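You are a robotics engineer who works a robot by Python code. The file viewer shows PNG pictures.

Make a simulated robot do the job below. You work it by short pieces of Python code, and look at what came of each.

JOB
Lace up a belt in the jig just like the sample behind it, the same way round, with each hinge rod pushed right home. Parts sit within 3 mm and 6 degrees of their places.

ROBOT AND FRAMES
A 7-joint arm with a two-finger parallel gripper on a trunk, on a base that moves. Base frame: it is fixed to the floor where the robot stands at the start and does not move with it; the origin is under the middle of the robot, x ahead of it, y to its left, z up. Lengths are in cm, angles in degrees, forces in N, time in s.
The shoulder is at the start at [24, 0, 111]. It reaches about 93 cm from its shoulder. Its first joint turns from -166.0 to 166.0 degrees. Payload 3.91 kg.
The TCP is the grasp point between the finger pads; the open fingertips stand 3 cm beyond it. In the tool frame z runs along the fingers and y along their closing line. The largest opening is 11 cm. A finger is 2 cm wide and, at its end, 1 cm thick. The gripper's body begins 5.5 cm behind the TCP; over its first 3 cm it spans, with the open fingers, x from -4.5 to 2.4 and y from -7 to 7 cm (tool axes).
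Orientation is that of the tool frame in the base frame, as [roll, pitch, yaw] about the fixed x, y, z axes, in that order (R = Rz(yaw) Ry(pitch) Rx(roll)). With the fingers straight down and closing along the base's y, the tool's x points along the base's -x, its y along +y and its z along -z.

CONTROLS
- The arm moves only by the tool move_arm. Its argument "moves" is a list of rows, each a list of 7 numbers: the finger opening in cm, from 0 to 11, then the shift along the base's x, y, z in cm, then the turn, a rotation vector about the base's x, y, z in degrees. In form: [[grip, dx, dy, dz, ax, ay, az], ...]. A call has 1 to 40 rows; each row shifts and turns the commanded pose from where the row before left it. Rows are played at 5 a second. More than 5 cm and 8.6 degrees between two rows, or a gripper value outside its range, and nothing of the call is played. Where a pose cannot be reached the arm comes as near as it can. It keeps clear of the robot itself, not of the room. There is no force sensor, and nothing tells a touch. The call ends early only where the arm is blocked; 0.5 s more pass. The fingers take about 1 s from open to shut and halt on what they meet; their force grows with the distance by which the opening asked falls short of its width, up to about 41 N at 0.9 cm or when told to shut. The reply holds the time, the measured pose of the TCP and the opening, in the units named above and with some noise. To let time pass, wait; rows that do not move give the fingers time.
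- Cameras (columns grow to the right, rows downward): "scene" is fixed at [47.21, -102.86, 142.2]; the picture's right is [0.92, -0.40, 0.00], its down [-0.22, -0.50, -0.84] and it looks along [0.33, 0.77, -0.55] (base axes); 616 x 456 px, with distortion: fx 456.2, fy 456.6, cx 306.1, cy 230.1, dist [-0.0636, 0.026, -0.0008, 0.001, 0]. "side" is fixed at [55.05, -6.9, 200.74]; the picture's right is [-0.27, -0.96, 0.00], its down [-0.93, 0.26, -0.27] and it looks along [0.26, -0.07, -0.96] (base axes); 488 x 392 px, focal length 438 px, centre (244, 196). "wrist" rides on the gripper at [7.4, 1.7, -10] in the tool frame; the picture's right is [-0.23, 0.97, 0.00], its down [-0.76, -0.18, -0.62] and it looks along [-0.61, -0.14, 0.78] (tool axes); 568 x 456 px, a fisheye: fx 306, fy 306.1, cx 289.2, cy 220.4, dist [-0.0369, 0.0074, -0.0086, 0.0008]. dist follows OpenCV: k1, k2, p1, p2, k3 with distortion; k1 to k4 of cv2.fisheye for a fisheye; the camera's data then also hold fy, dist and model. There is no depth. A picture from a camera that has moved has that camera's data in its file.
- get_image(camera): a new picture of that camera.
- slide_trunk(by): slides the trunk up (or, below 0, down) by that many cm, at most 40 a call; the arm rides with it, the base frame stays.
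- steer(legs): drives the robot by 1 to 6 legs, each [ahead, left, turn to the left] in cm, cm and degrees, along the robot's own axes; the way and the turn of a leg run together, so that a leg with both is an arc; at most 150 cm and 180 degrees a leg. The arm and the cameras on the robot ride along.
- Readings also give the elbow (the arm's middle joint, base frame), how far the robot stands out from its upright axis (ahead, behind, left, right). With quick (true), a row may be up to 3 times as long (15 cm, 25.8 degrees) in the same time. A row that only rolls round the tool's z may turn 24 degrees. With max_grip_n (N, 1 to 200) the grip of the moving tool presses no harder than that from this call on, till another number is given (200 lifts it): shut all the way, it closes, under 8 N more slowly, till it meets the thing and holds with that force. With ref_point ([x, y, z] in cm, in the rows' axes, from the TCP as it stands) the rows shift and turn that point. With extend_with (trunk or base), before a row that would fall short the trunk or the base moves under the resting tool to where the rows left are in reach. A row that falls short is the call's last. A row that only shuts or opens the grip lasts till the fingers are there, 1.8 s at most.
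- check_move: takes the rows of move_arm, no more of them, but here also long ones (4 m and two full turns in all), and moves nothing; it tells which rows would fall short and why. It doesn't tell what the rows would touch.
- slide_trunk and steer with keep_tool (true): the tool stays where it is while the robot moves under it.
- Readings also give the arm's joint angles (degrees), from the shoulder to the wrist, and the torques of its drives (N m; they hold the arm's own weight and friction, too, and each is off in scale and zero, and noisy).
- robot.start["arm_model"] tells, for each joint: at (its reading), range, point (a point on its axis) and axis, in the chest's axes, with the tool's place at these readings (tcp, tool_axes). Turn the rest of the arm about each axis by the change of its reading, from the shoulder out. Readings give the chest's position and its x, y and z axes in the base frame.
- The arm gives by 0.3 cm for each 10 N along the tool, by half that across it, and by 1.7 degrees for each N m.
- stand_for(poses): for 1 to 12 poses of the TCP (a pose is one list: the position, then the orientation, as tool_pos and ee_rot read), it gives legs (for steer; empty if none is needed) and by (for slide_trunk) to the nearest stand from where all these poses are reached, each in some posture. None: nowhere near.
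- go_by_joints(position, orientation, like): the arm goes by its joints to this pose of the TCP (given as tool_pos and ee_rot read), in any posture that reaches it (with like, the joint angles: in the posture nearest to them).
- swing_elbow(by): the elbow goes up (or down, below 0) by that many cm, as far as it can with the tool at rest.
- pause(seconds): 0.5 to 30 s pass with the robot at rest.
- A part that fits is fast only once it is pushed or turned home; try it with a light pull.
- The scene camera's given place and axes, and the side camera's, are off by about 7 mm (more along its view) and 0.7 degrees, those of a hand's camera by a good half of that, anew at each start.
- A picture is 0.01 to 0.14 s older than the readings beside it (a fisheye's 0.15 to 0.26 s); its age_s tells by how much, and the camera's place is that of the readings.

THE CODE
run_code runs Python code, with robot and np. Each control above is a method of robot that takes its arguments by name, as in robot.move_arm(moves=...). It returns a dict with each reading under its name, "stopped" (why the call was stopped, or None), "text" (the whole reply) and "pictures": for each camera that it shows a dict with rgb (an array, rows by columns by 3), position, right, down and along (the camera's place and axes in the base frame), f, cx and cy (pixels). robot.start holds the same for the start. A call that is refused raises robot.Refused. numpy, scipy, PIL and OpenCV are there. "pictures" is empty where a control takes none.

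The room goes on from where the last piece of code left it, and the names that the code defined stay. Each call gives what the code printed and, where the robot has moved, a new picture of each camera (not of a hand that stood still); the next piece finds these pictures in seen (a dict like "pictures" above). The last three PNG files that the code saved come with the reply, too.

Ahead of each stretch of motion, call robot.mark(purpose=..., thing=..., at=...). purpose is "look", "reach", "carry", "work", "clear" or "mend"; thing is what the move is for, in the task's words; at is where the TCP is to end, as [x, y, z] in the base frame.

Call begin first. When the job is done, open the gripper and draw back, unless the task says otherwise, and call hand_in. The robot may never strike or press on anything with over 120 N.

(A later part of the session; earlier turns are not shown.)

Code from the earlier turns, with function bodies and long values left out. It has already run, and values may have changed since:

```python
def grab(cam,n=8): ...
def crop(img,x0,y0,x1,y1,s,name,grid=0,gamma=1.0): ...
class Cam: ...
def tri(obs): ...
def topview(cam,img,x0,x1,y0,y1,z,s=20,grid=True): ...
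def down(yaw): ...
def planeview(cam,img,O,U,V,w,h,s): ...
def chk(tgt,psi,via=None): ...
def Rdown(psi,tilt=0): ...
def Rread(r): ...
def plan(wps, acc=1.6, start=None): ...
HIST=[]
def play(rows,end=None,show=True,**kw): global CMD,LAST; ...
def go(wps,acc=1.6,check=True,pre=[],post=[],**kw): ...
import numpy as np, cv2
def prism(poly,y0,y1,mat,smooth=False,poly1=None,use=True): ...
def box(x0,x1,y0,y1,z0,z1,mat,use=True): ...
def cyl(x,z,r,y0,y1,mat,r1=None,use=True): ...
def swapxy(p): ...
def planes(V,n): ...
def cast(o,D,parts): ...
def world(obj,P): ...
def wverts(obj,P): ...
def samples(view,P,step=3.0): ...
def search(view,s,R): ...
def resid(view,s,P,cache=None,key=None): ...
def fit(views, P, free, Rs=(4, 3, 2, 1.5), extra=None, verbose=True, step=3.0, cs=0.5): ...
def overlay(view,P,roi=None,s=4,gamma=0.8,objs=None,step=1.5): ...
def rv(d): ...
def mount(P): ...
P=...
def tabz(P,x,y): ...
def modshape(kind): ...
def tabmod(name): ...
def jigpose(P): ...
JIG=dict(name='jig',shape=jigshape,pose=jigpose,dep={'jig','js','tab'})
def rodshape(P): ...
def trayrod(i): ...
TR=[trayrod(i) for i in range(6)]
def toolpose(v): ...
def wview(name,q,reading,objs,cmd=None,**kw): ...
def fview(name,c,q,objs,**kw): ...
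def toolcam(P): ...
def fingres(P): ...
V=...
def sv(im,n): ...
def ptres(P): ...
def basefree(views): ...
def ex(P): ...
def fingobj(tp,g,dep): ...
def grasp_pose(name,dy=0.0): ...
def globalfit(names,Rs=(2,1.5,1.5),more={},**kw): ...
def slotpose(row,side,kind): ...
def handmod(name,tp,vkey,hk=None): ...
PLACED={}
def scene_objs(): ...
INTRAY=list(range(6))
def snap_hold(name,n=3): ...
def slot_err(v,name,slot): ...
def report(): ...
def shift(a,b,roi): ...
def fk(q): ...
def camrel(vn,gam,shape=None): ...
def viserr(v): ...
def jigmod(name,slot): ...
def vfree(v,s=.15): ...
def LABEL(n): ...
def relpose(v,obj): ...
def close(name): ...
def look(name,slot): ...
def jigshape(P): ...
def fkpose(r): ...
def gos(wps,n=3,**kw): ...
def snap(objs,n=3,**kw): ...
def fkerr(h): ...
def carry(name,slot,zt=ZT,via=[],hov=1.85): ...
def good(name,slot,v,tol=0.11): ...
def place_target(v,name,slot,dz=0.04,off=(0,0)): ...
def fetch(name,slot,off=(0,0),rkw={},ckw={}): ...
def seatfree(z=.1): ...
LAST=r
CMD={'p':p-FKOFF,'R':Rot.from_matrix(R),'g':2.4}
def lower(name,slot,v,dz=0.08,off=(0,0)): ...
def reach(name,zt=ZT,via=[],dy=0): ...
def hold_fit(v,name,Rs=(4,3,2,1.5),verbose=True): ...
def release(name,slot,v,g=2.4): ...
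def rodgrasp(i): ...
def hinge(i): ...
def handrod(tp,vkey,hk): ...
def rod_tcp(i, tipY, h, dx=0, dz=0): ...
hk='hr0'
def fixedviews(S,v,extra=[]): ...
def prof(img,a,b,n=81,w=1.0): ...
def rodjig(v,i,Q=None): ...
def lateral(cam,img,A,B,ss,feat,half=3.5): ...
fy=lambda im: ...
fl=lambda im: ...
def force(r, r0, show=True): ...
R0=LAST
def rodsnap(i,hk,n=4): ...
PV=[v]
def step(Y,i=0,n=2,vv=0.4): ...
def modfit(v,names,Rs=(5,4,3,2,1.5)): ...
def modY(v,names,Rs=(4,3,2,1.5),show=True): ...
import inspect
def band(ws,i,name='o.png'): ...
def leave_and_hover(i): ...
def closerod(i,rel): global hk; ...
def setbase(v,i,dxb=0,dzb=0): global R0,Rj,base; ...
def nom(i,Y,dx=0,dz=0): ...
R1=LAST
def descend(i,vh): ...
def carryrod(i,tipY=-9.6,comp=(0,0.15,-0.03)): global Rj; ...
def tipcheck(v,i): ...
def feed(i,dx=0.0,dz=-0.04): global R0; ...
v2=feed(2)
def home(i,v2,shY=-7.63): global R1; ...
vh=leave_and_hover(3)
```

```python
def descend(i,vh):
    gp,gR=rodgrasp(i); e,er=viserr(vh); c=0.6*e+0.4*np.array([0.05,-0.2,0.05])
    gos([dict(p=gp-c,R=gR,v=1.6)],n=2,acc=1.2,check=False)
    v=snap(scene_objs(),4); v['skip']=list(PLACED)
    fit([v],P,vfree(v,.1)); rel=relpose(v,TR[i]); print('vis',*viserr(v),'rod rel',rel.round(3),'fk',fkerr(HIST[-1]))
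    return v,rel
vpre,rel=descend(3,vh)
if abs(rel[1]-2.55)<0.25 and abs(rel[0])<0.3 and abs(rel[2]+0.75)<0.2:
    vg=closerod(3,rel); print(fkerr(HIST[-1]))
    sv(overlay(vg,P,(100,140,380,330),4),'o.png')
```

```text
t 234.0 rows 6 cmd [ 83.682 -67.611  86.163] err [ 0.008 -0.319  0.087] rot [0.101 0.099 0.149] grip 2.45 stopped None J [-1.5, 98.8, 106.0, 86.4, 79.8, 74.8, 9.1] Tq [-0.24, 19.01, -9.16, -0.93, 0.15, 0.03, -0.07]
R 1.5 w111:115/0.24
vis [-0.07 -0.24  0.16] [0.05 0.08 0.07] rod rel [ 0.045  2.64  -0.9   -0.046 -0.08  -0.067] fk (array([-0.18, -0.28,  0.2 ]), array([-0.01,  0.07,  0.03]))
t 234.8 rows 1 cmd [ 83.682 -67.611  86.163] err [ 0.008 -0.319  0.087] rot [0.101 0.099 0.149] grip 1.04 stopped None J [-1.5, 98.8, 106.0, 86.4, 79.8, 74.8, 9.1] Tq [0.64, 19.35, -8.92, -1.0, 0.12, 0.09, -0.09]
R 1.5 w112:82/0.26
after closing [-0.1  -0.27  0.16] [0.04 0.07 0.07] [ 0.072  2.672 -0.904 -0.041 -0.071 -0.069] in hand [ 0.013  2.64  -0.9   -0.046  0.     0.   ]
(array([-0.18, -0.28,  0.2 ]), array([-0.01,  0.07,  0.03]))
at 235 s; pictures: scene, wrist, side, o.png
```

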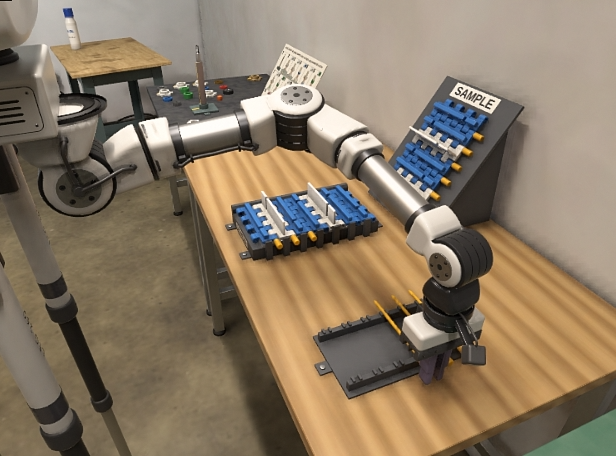

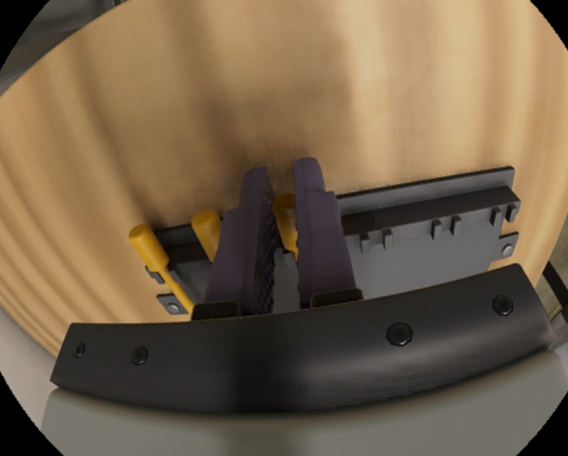

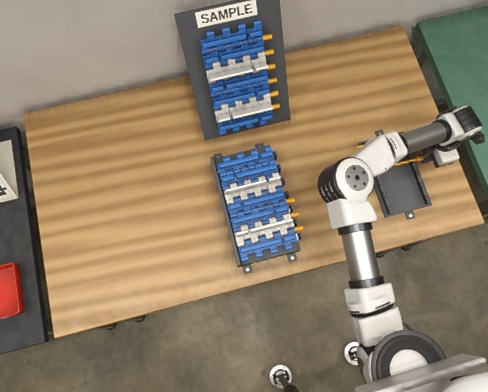

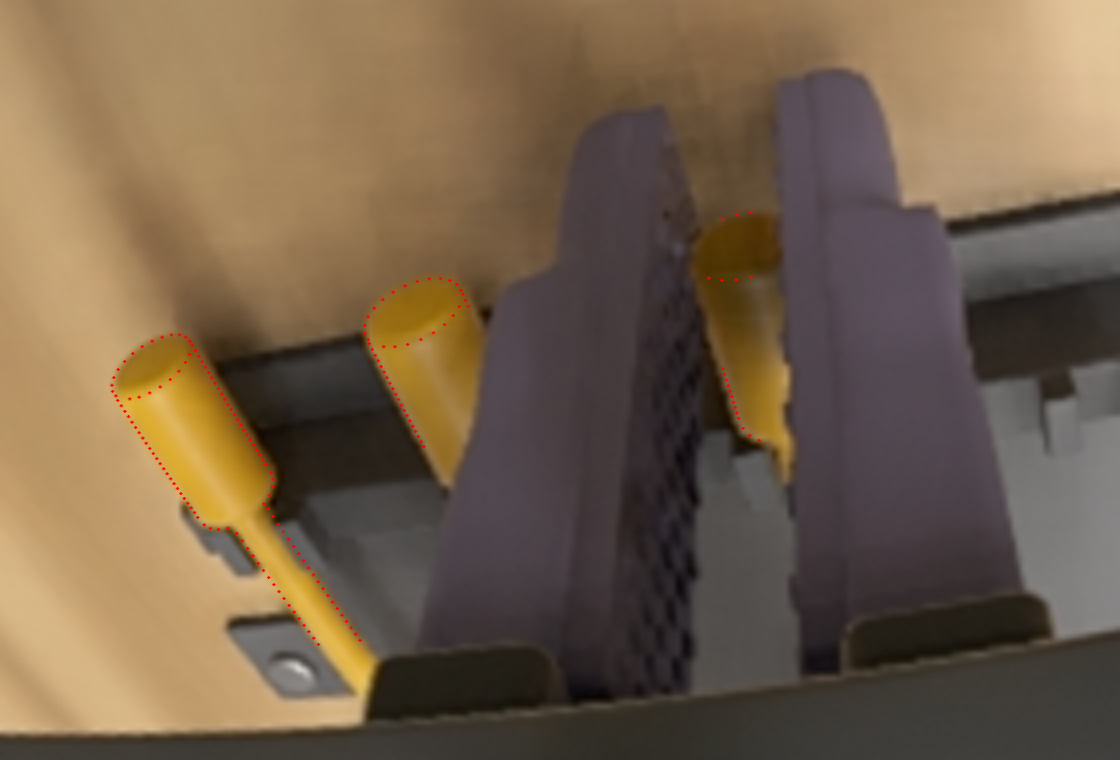

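```python
P[hk][1:3]=[2.65,-0.9]
vc=carryrod(3,comp=(0.03,0.15,-0.05))
S,fs,fd=tipcheck(vc,3)
```

```text
t 238.1 rows 16 cmd [ 85.072 -45.861  87.419] err [-0.052 -0.209 -0.029] rot [0.057 0.075 0.146] grip 1.01 stopped None J [-33.5, 103.6, 105.0, 108.1, 81.1, 71.8, 20.0] Tq [0.55, 16.47, -9.15, -0.8, 0.11, 0.11, -0.11]
R 1.5 w113:171/0.19
   vis [-0.15 -0.22  0.04] [-0.02  0.08  0.08] shoulder, tip [ -0.122 -25.212  -0.012] [-0.144 -9.676 -0.017]
   fk (array([-0.24, -0.32,  0.09]), array([-0.09,  0.07,  0.06]))
at 238 s; pictures: scene, wrist, side, o1.png, o2.png
```

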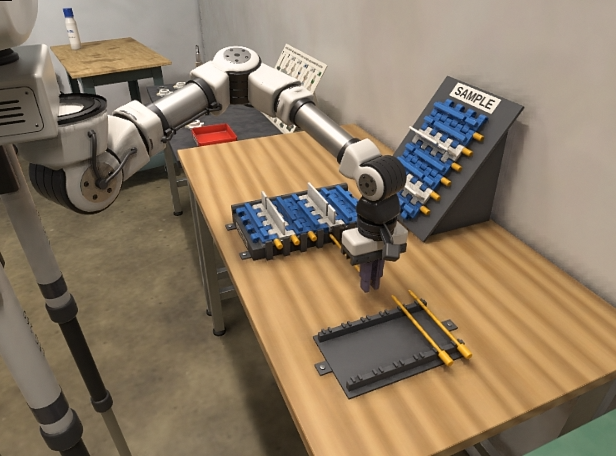

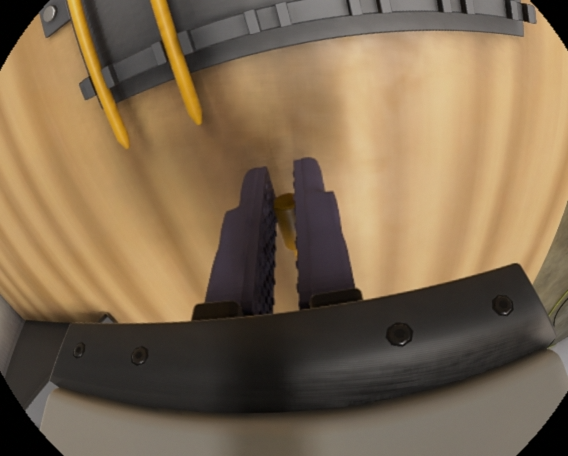

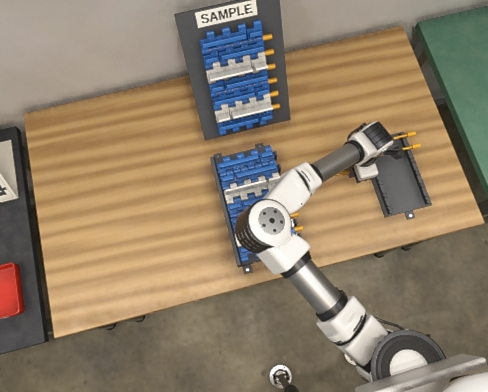

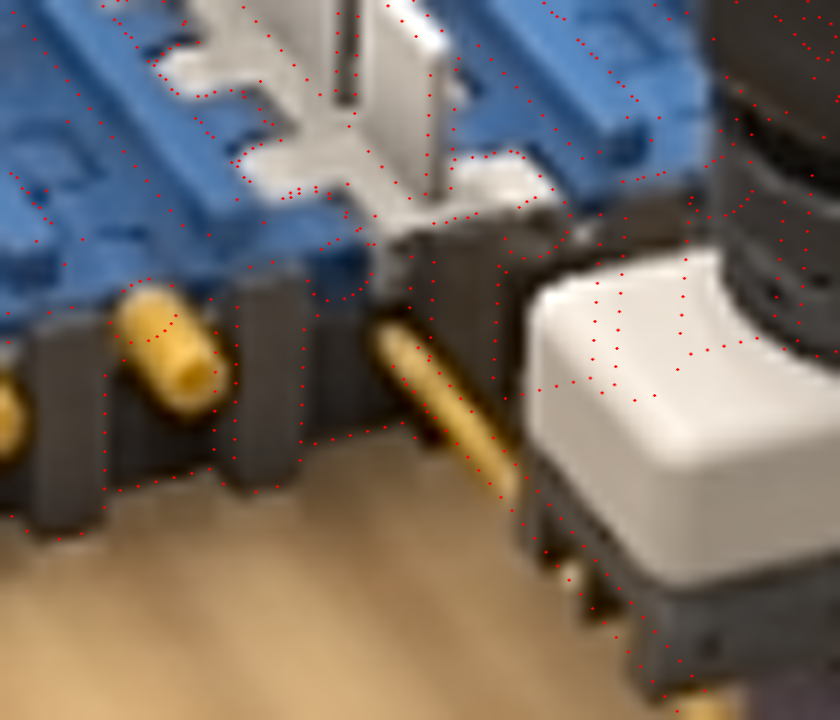

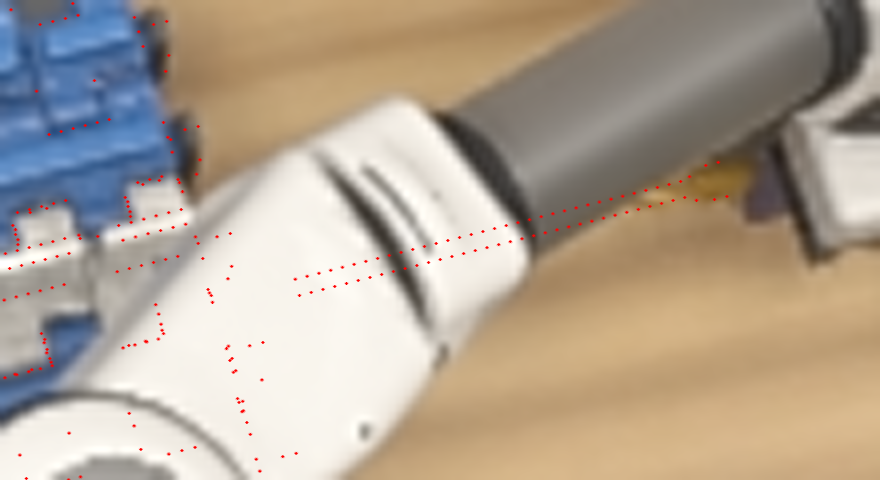

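```python
v2=feed(3,dx=0.08,dz=-0.05)
if v2:
    modY(v2,['BS1','WL1','BS5','BL4','WS2','BL3'])
    sv(overlay(v2,P,(150,140,450,330),4),'o1.png')
```

```text
t 239.8 rows 6 cmd [ 85.165 -42.712  87.418] err [-0.005 -0.088  0.022] rot [0.057 0.075 0.146] grip 1.01 stopped None J [-38.1, 104.1, 105.1, 109.8, 81.3, 71.4, 23.0] Tq [-0.11, 15.91, -8.61, -0.99, 0.2, 0.05, -0.07]
   force on tool [-0.7 -0.5  1.7] moment [ 0.1  -0.02  0.03]
   fk (array([-0.23, -0.13,  0.09]), array([ 0.03, -0.01,  0.02]))
t 241.9 rows 8 cmd [ 85.249 -36.213  87.418] err [ 0.041 -0.257  0.162] rot [0.057 0.075 0.146] grip 1.01 stopped None J [-46.7, 104.7, 105.1, 111.6, 81.2, 70.9, 29.9] Tq [0.33, 15.7, -8.15, -1.47, 0.16, 0.09, -0.08]
   force on tool [-0.8 -0.4  2.7] moment [ 0.05 -0.07  0.01]
   fk (array([-0.13, -0.28,  0.19]), array([-0.06,  0.06,  0.07]))
t 243.8 rows 9 cmd [ 85.335 -29.613  87.418] err [ 0.055 -0.027  0.092] rot [0.057 0.075 0.146] grip 1.01 stopped None J [-55.2, 105.0, 105.3, 111.8, 81.0, 70.6, 38.3] Tq [0.77, 16.51, -8.48, -0.98, 0.14, 0.11, -0.09]
   force on tool [-0.3 -0.   1.3] moment [-0.02 -0.03  0.02]
   fk (array([-0.14, -0.06,  0.19]), array([-0.08,  0.09,  0.11]))
R 1.5 w114:502/0.21
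   vis [ 0.   -0.03  0.12] [-0.09  0.11  0.05] shoulder, tip [ 0.081 -8.77   0.071] [0.068 6.766 0.046]
   modules Y {'BS1': '0.14 (17)', 'WL1': '0.17 (18)', 'BS5': '0.18 (29)', 'BL4': '0.14 (7)', 'WS2': '0.09 (2)', 'BL3': '-0.12 (11)'}
at 244 s; pictures: scene, wrist, side, o1.png
```

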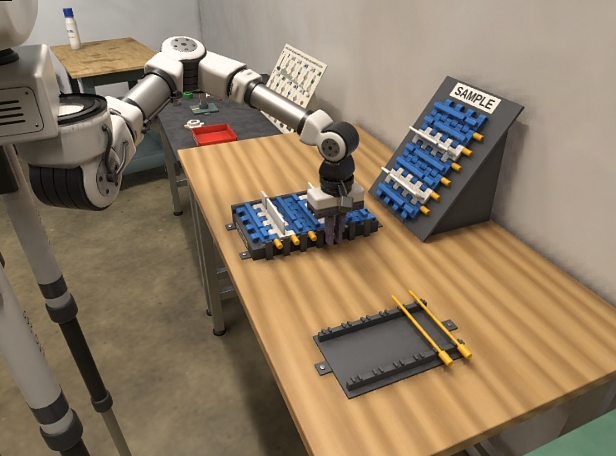

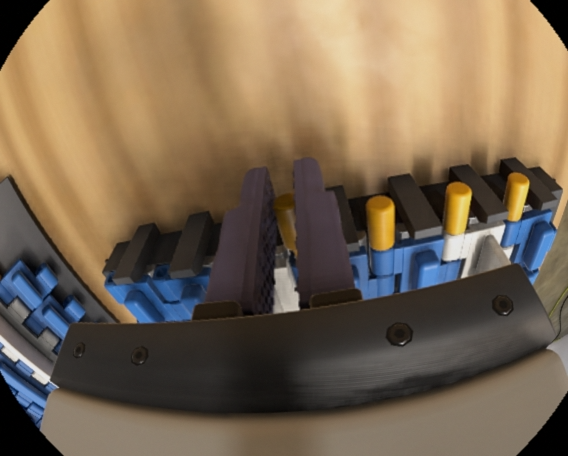

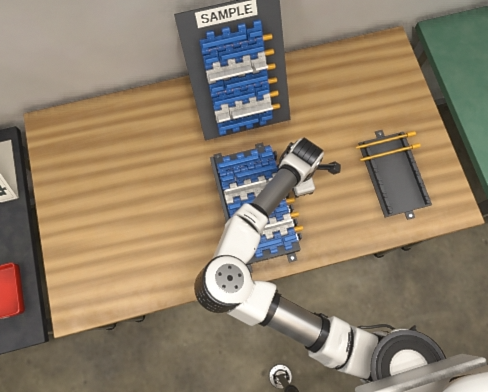

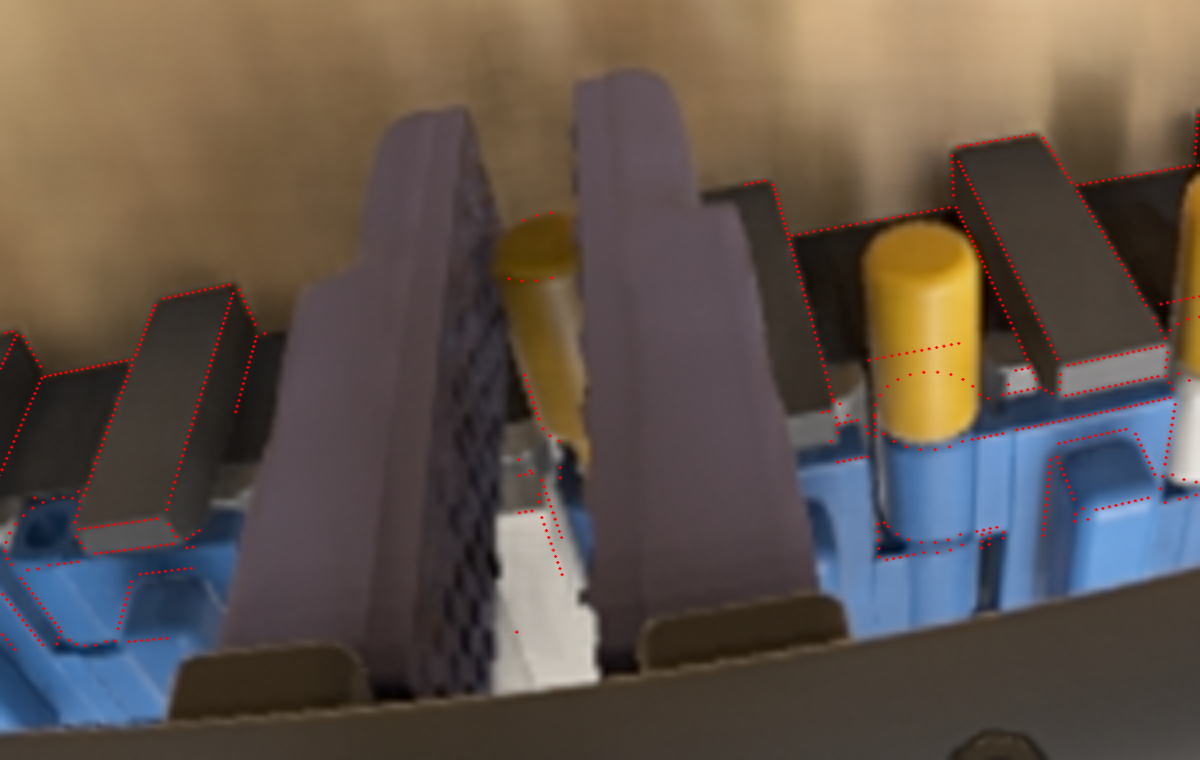

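```python
def home(i,v2,shY=-7.63):
    global R1
    R1=LAST; sh,tip=rodjig(v2,i); p0=CMD['p'].copy(); Rj,_=hinge(i); e=viserr(v2)[0]
    dz=0.055-sh[2]+0.5*(e[2]-0.03); dx=-0.5*sh[0]; dy=shY-sh[1]+0.6*(e[1]+0.16)
    gos([dict(p=p0+Rj@[dx,0.45,dz],v=0.5,thru=True),dict(p=p0+Rj@[dx,dy,dz],v=0.4)],n=2,acc=0.5,check=False)
    f=force(LAST,R1); v3=rodsnap(i,hk)
    band([v2,v3,PV[-1]],i); sv(overlay(v3,P,(200,160,480,330),4),'o1.png')
    return f,v3
f,v3=home(3,v2)
```

```text
t 245.1 rows 6 cmd [ 85.311 -28.395  87.447] err [ 0.109 -0.195  0.073] rot [0.057 0.075 0.146] grip 1.01 stopped None J [-56.4, 105.1, 105.3, 111.7, 81.0, 70.6, 39.6] Tq [0.22, 16.4, -8.61, -1.1, 0.13, 0.05, -0.08]
   force on tool [-0.1 -0.4 -0.1] moment [ 0.1   0.01 -0.  ]
R 1.5 w115:498/0.20
   vis [ 0.   -0.19  0.07] [-0.04  0.1   0.06] shoulder, tip [ 0.042 -7.708  0.05 ] [0.026 7.828 0.038]
w114 [33 33 33 34 37 44 46 40 31 26 25 29 36 39 30 23] [ 98 101 103 106 108 109 100  82  63  51]
w115 [ 33  34  34  33  37  49  55  53  59  89  99 101 102 100 100  99] [ 93  96  98 100 103 104  86  53  31  43]
w96 [35 34 40 54 55 25 20 54 84 94 96 97 97 96 96 95] [107 107 108 110  89  35   9  26  44  47]
at 245 s; pictures: scene, wrist, side, o.png, o1.png
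```

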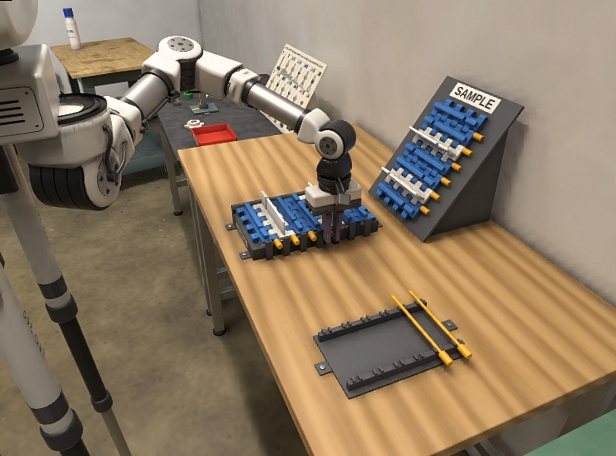

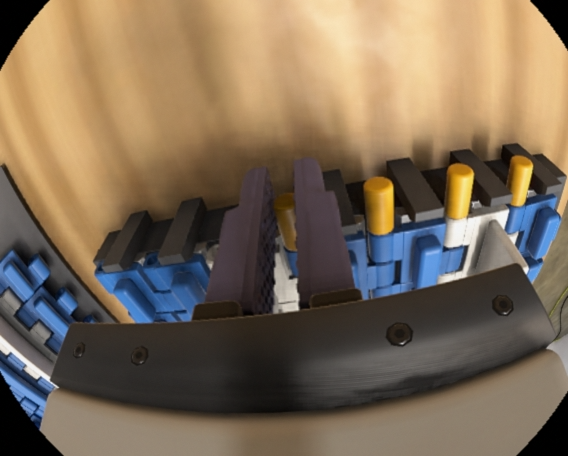

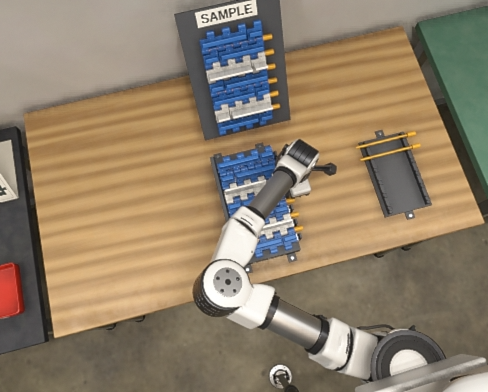

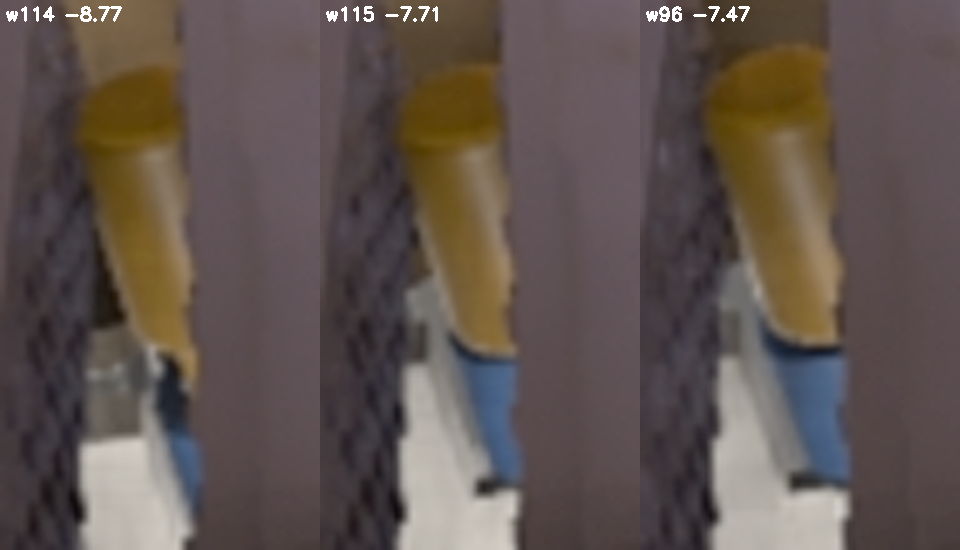

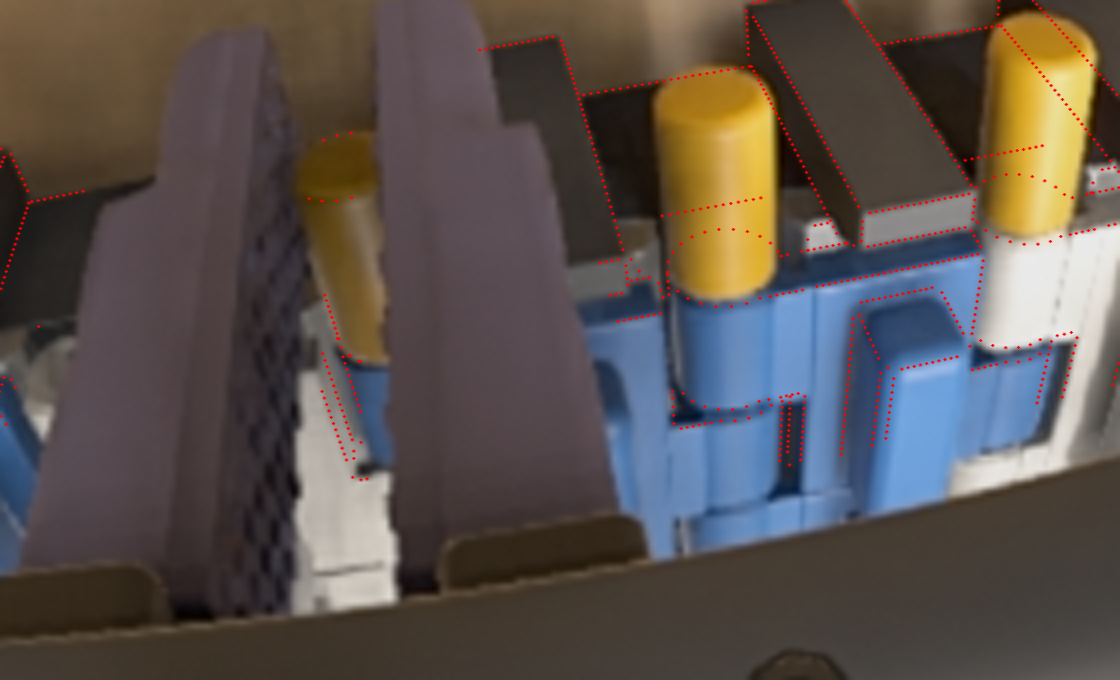

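```python
vh=leave_and_hover(4)
print(fkerr(HIST[-1]))
sv(overlay(vh,P,(60,60,460,330),3),'o.png')
```

```text
t 249.2 rows 16 cmd [ 87.447 -67.842  89.171] err [-0.007  0.012 -0.001] rot [0.101 0.099 0.149] grip 2.43 stopped None J [0.0, 100.0, 104.9, 78.2, 76.8, 77.8, 15.9] Tq [-0.51, 21.03, -8.9, -1.48, 0.16, 0.05, -0.09]
R 1.5 w116:107/0.24
vis [ 0.01 -0.18 -0.07] [0.07 0.09 0.08] rod rel [-0.007  2.757 -3.681 -0.073 -0.093 -0.081]
(array([-0.07, -0.18, -0.02]), array([0.04, 0.1 , 0.06]))
at 249 s; pictures: scene, wrist, side, o.png
```

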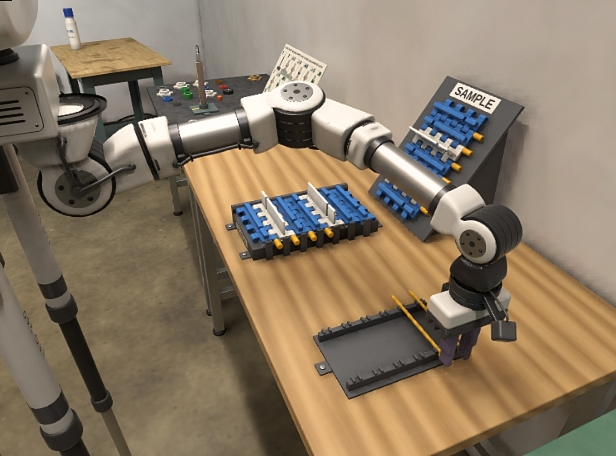

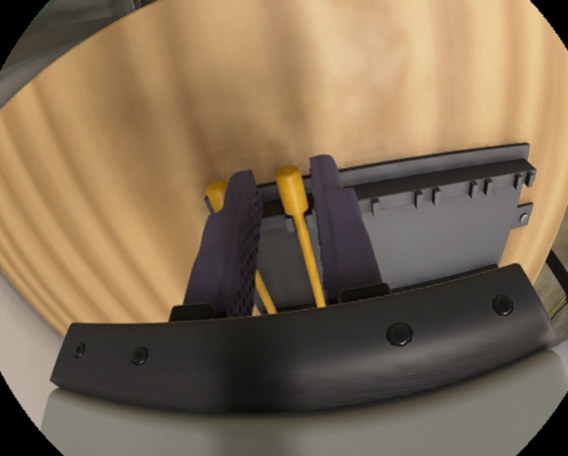

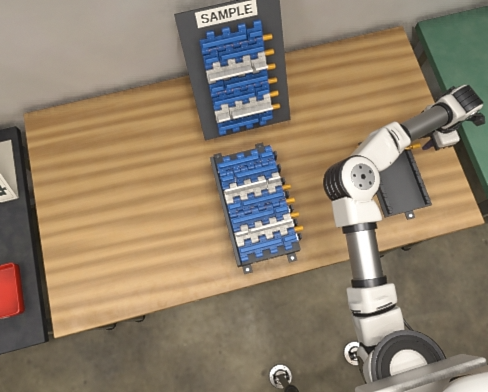

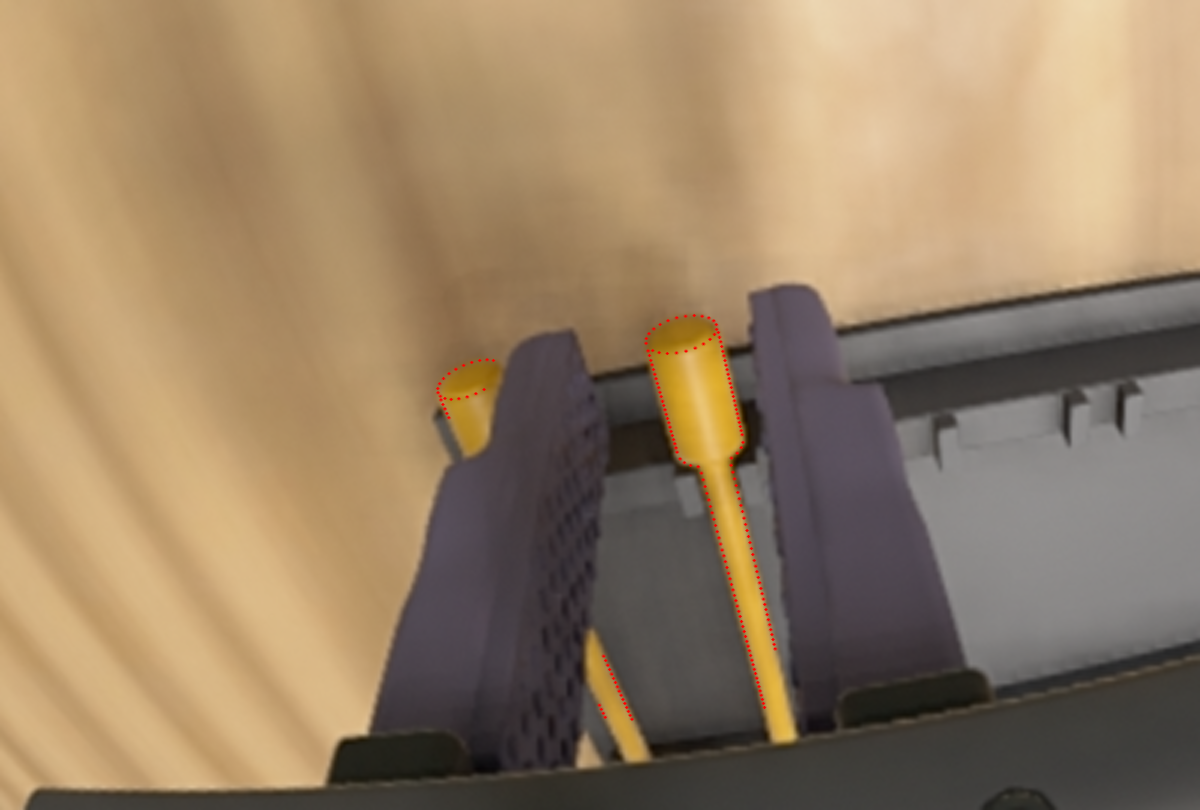

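```python
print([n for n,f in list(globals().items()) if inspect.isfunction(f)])
w=V['w116']; c=w['cam'](P) if callable(w['cam']) else w['cam']
print([m for m in dir(c) if not m.startswith('_')])
crop(V['w116']['img'],330,120,560,290,5,'o1.png',grid=10)
crop(V['w113']['img'],20,0,300,150,4,'o2.png',grid=10)
crop(V['w113']['img'],300,0,560,100,4,'o3.png',grid=10)
```

```text
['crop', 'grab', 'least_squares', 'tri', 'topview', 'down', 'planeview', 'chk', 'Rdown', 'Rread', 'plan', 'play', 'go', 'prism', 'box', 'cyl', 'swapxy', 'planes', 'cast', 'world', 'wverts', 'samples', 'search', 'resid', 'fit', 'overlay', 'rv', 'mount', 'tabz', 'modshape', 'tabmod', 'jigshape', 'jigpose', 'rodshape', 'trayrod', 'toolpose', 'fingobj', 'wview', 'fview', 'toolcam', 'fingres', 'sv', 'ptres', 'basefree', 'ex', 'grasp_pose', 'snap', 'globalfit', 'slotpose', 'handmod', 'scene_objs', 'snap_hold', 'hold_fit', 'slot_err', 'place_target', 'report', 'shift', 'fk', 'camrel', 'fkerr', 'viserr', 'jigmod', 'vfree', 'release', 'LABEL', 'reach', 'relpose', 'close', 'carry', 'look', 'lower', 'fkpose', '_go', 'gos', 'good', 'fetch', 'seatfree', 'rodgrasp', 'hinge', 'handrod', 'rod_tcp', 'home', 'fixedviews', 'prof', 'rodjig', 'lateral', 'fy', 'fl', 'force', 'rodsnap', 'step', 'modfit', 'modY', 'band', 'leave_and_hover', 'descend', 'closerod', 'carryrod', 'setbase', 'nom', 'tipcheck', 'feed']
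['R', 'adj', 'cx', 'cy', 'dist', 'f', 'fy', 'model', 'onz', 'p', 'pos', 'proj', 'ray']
at 249 s; pictures: o1.png, o2.png, o3.png
```

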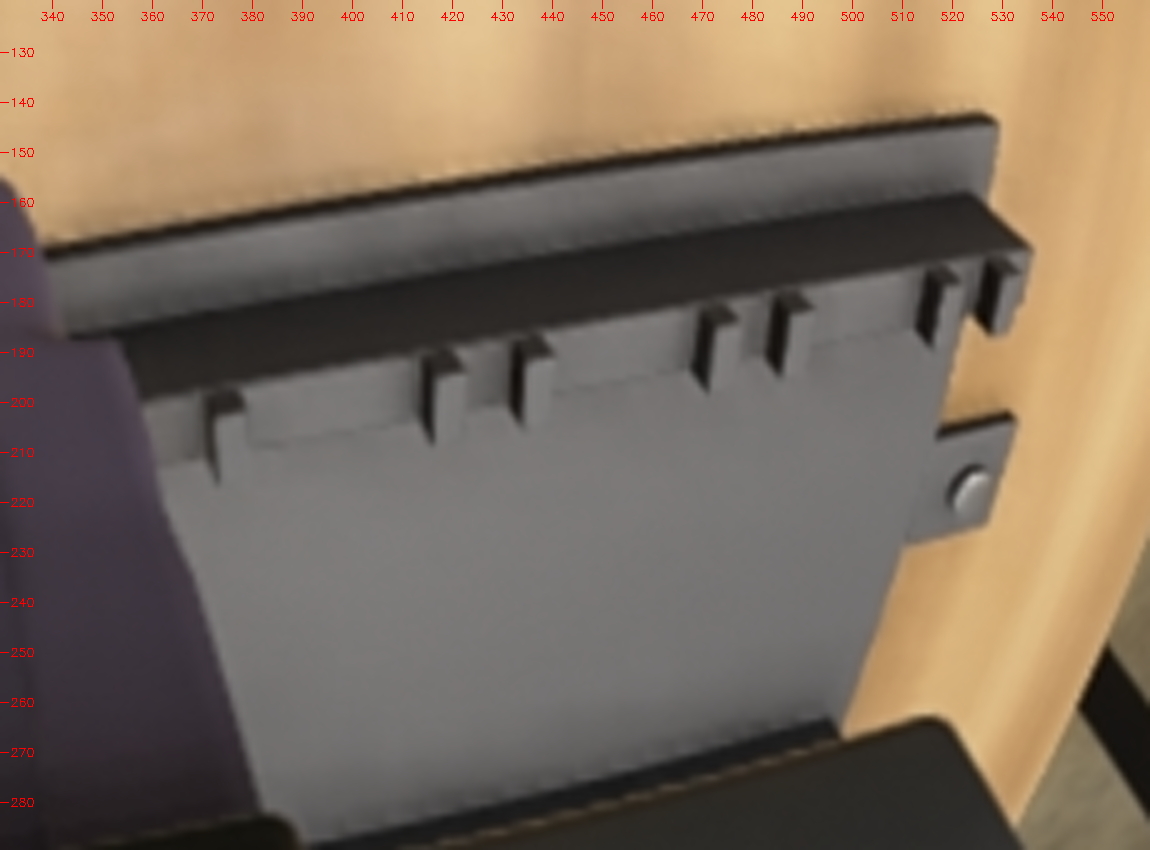

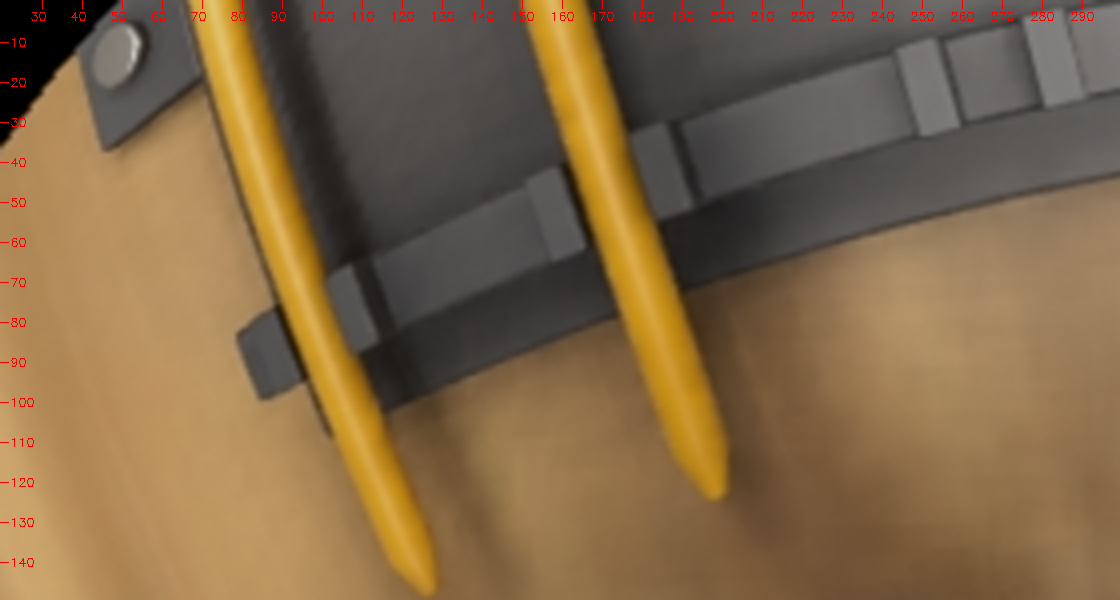

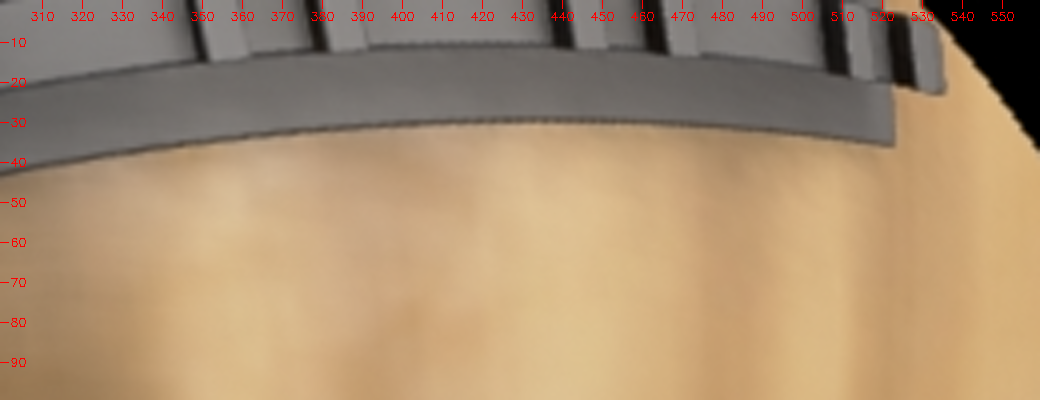

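```python
def traypose(P):
    x,y,z,a,pt,pitch,roll=P['tray']; return rv([0,0,a]),np.array([x,y,z])
def camof(w): return w['cam'](P) if callable(w['cam']) else w['cam']
Rt,tt=traypose(P); zt=P['tab'][0]
def bp(nm,u,z): return (Rt.T@(np.array(camof(V[nm]).onz(np.array(u,float),z)).reshape(3)-tt)).round(2)
print('plate corner top',bp('w116',(529,144),zt+.4),'bottom',bp('w116',(526,142),zt))
print('rail foot',bp('w116',(523.5,158),zt+.4),'rail top',bp('w116',(536,168.5),85.13))
print('pin top',bp('w116',(435.5,190.5),85.7),bp('w116',(440.5,189.5),85.7),bp('w116',(434.5,205),85.7),bp('w116',(417,193),85.7),bp('w116',(422.5,192),85.7))
print('far plate corner',bp('w113',(523,35.5),zt+.4),bp('w113',(102,108.5),zt+.4))
print('far pins',bp('w113',(249.5,33.5),85.7),bp('w113',(259.5,31.5),85.7),bp('w113',(243.5,11),85.7),bp('w113',(280.5,26),85.7))
print('far rail foot',bp('w116',(495.5,263),zt+.4))
```

```text
plate corner top [-11.4   -0.48  -2.18] bottom [-11.42  -0.44  -2.58]
rail foot [-11.04   0.63  -2.18] rail top [-10.73   0.35  -0.29]
pin top [-2.21  0.28  0.28] [-2.53  0.27  0.28] [-2.22  1.3   0.28] [-1.05  0.23  0.28] [-1.39  0.23  0.28]
far plate corner [-11.53  13.47  -2.18] [11.51 13.48 -2.18]
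far pins [ 2.64 12.5   0.28] [ 2.28 12.52  0.28] [ 2.64 11.57  0.28] [ 1.5  12.49  0.28]
far rail foot [-11.04  11.72  -2.18]
at 249 s; pictures: none, as the robot has not moved
```

```python
P['ts']=np.array([11.45,-0.47,13.47,-2.18, 10.9,0.5,1.5,11.55,12.55,-0.29, 0.4,0.75,0.28, 0.0])
def trayshape(P):
    hx,y0,y1,zp, rx,a0,a1,b0,b1,zr, p0,p1,zt_, xo=P['ts']; z0=P['tab'][0]-P['tray'][2]
    parts=[box(xo-hx,xo+hx,y0,y1,z0,zp,'dark'),box(xo-rx,xo+rx,a0,a1,zp-.01,zr,'dark'),box(xo-rx,xo+rx,b0,b1,zp-.01,zr,'dark')]
    for i in range(6):
        x=xo+(i-2.5)*P['tray'][4]
        for (c0,c1) in ((a0,a1),(b0,b1)):
            parts.append(box(x+p0,x+p1,c0,c1,zr-.01,zt_,'dark')); parts.append(box(x-p1,x-p0,c0,c1,zr-.01,zt_,'dark'))
    return parts
TRAY=dict(name='tray',shape=trayshape,pose=traypose,dep={'ts','tray','tab'})
P['ts'][5:7]=[0.45,1.45]
tv=[V[n] for n in ['w97','w98','w100','w104','w105','w107','w110','w111','w113','w116']]
for w in tv:
    if not any(o['name']=='tray' for o in w['objs']): w['objs'].append(TRAY)
    w['skip']=['rod']+list(PLACED)
fr={'ts':(None,[.3]*13+[.1])}
fit(tv,P,fr,Rs=(5,4,3,2))
for w in tv: fr.update(vfree(w,.1))
fit(tv,P,fr,Rs=(2,1.5,1.2)); print(P['ts'])
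for w in tv: print(w['name'],*viserr(w))
sv(overlay(V['w116'],P,(190,120,560,290),3),'o1.png'); sv(overlay(V['w113'],P,(20,0,560,150),2.2 if False else 2),'o2.png')
```

```text
R 2 w97:513/0.25 w98:463/0.32 w100:701/0.24 w104:545/0.26 w105:470/0.36 w107:586/0.24 w110:521/0.34 w111:485/0.36 w113:510/0.30 w116:506/0.36
R 1.2 w97:510/0.21 w98:429/0.28 w100:715/0.22 w104:543/0.25 w105:462/0.34 w107:581/0.21 w110:527/0.31 w111:464/0.32 w113:523/0.22 w116:500/0.30
[11.494 -0.443 13.538 -2.154 10.991  0.564  1.498 11.6   12.479 -0.456  0.372  0.771  0.104  0.02 ]
w97 [-0.05 -0.32  0.07] [0.03 0.1  0.09]
w98 [ 0.21 -0.25  0.09] [0.01 0.08 0.06]
w100 [ 0.12 -0.16 -0.12] [0.01 0.08 0.09]
w104 [ 0.06 -0.1   0.01] [0.05 0.09 0.11]
w105 [-0.03 -0.18 -0.09] [0.05 0.07 0.07]
w107 [ 0.05 -0.11  0.03] [-0.04  0.05  0.04]
w110 [-0.07 -0.14 -0.05] [0.02 0.09 0.08]
w111 [-0.06 -0.22  0.11] [0.01 0.06 0.04]
w113 [-0.12 -0.23 -0.02] [-0.02  0.05  0.03]
w116 [ 0.02 -0.17 -0.08] [0.05 0.11 0.07]
at 249 s; pictures: o1.png, o2.png
```

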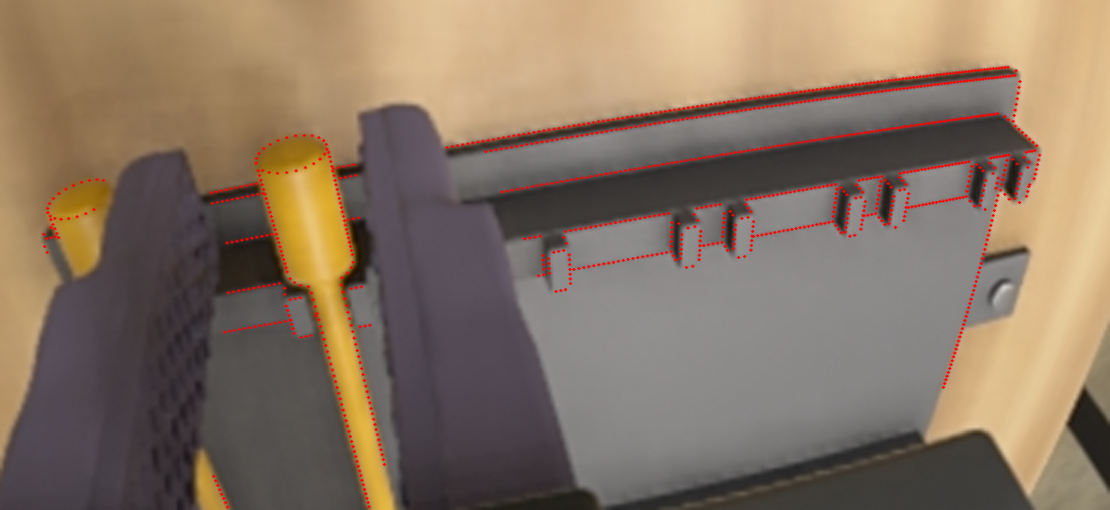

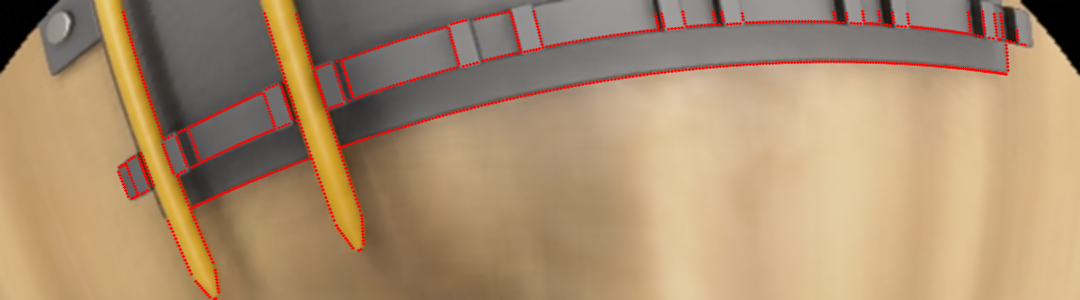

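```python
def scene_objs(): return [JIG]+[PLACED[k] for k in PLACED]+[TR[i] for i in INTRAY]+[TRAY]
def descend(i,vh):
    gp,gR=rodgrasp(i); e,er=viserr(vh); c=0.4*e+0.6*np.array([0.02,-0.22,0.06])
    gos([dict(p=gp-c,R=gR,v=1.6)],n=2,acc=1.2,check=False)
    v=snap(scene_objs(),4); v['skip']=list(PLACED)
    fit([v],P,vfree(v,.1)); rel=relpose(v,TR[i]); print('vis',*viserr(v),'rod rel',rel.round(3),'fk',fkerr(HIST[-1]))
    return v,rel
vpre,rel=descend(4,vh)
if abs(rel[1]-2.55)<0.25 and abs(rel[0])<0.3 and abs(rel[2]+0.75)<0.2:
    vg=closerod(4,rel); print(fkerr(HIST[-1]))
    sv(overlay(vg,P,(150,140,430,330),4),'o.png')
```

```text
t 250.5 rows 6 cmd [ 87.427 -67.642  86.167] err [-0.137 -0.398  0.103] rot [0.101 0.099 0.149] grip 2.43 stopped None J [0.3, 97.8, 106.5, 78.4, 78.6, 75.6, 15.3] Tq [-0.11, 21.03, -8.76, -1.08, 0.13, 0.07, -0.09]
R 1.5 w117:465/0.34
vis [-0.2  -0.35  0.03] [-0.02  0.09  0.04] rod rel [ 0.218  2.737 -0.774  0.025 -0.085 -0.042] fk (array([-0.32, -0.4 ,  0.11]), array([-0.05,  0.11,  0.01]))
t 251.2 rows 2 cmd [ 87.631 -67.465  86.167] err [ 0.009 -0.225  0.023] rot [0.001 0.1   0.249] grip 1.08 stopped None J [0.1, 97.8, 106.5, 78.1, 78.6, 75.7, 15.7] Tq [0.25, 20.86, -8.48, -1.15, 0.15, 0.03, -0.05]
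R 1.5 w118:446/0.30
after closing [-0.07 -0.3   0.04] [-0.01  0.1   0.1 ] [-0.106  2.505 -0.789  0.015 -0.102 -0.101] in hand [ 0.013  2.56  -0.774  0.025  0.     0.   ]
(array([-0.2 , -0.34,  0.15]), array([0.01, 0.05, 0.09]))
at 251 s; pictures: scene, wrist, side, o.png
```

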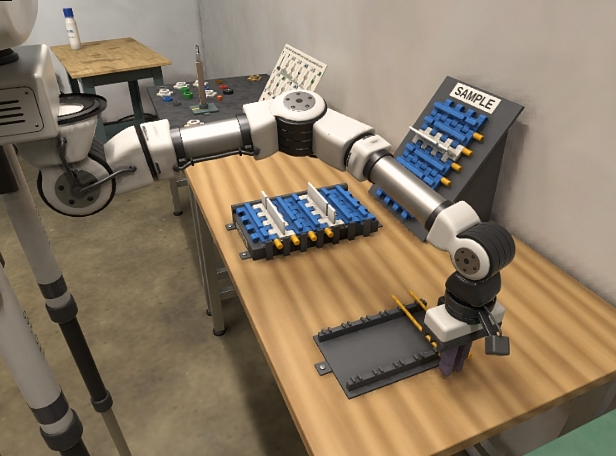

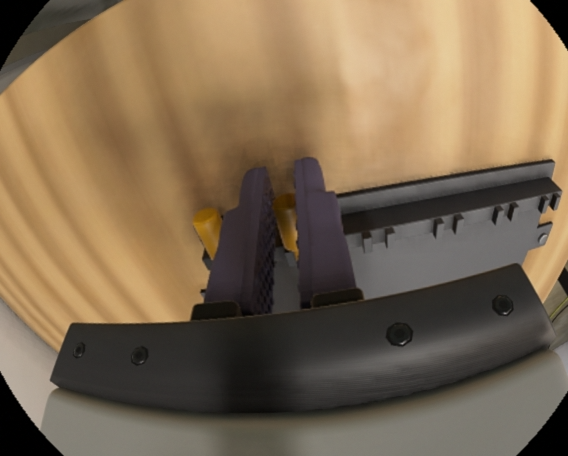

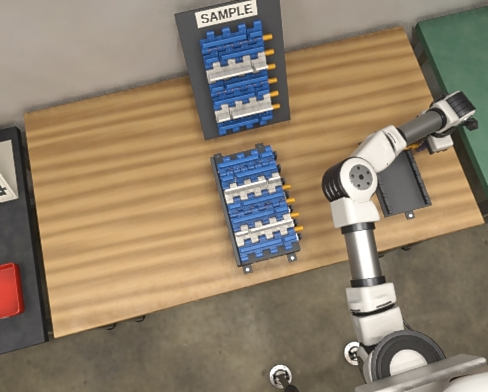

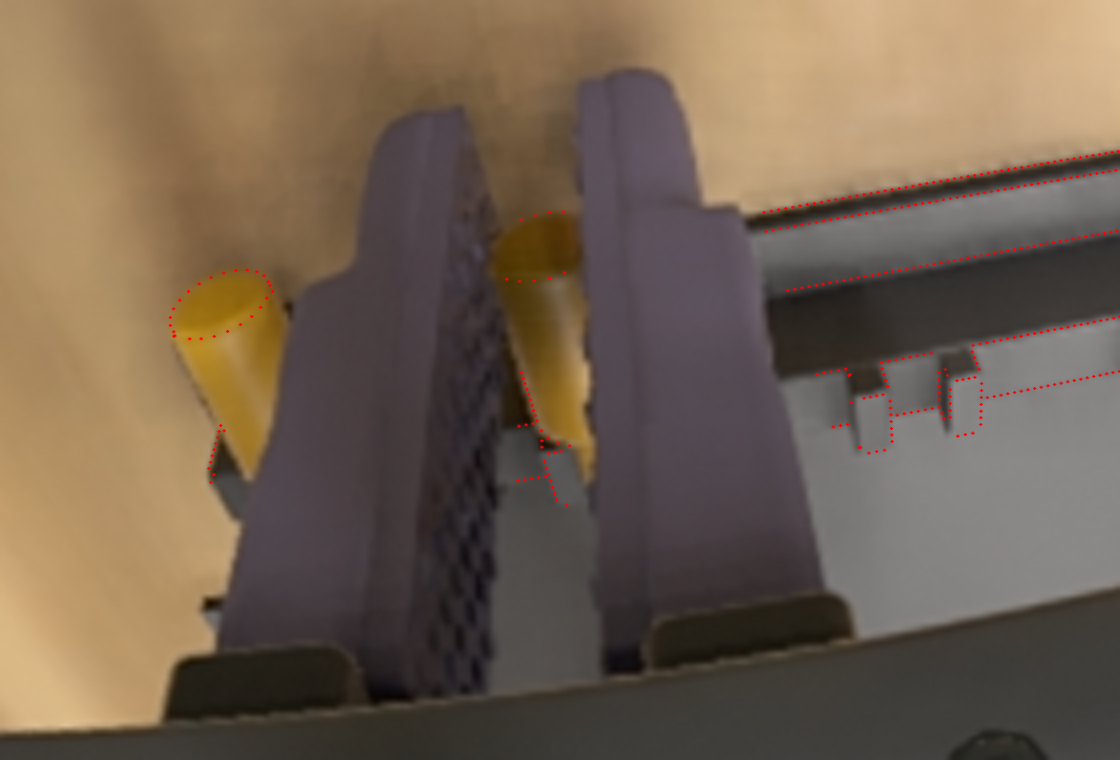

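```python
P[hk][1:3]=[2.55,-0.79]
vc=carryrod(4,comp=(0.06,0.18,-0.03))
S,fs,fd=tipcheck(vc,4)
```

```text
t 254.5 rows 16 cmd [ 89.103 -45.782  87.33 ] err [-0.103 -0.098 -0.08 ] rot [0.029 0.075 0.146] grip 1.04 stopped None J [-31.0, 102.5, 105.7, 99.9, 79.8, 72.7, 25.8] Tq [0.65, 17.99, -8.8, -1.8, 0.16, 0.13, -0.07]
R 1.5 w119:429/0.16
   vis [-0.17 -0.12 -0.  ] [ 0.05  0.02 -0.  ] shoulder, tip [ -0.107 -25.074  -0.031] [-0.107 -9.538 -0.018]
   fk (array([-0.3 , -0.22,  0.07]), array([-0.  ,  0.05,  0.01]))
at 255 s; pictures: scene, wrist, side, o1.png, o2.png
```

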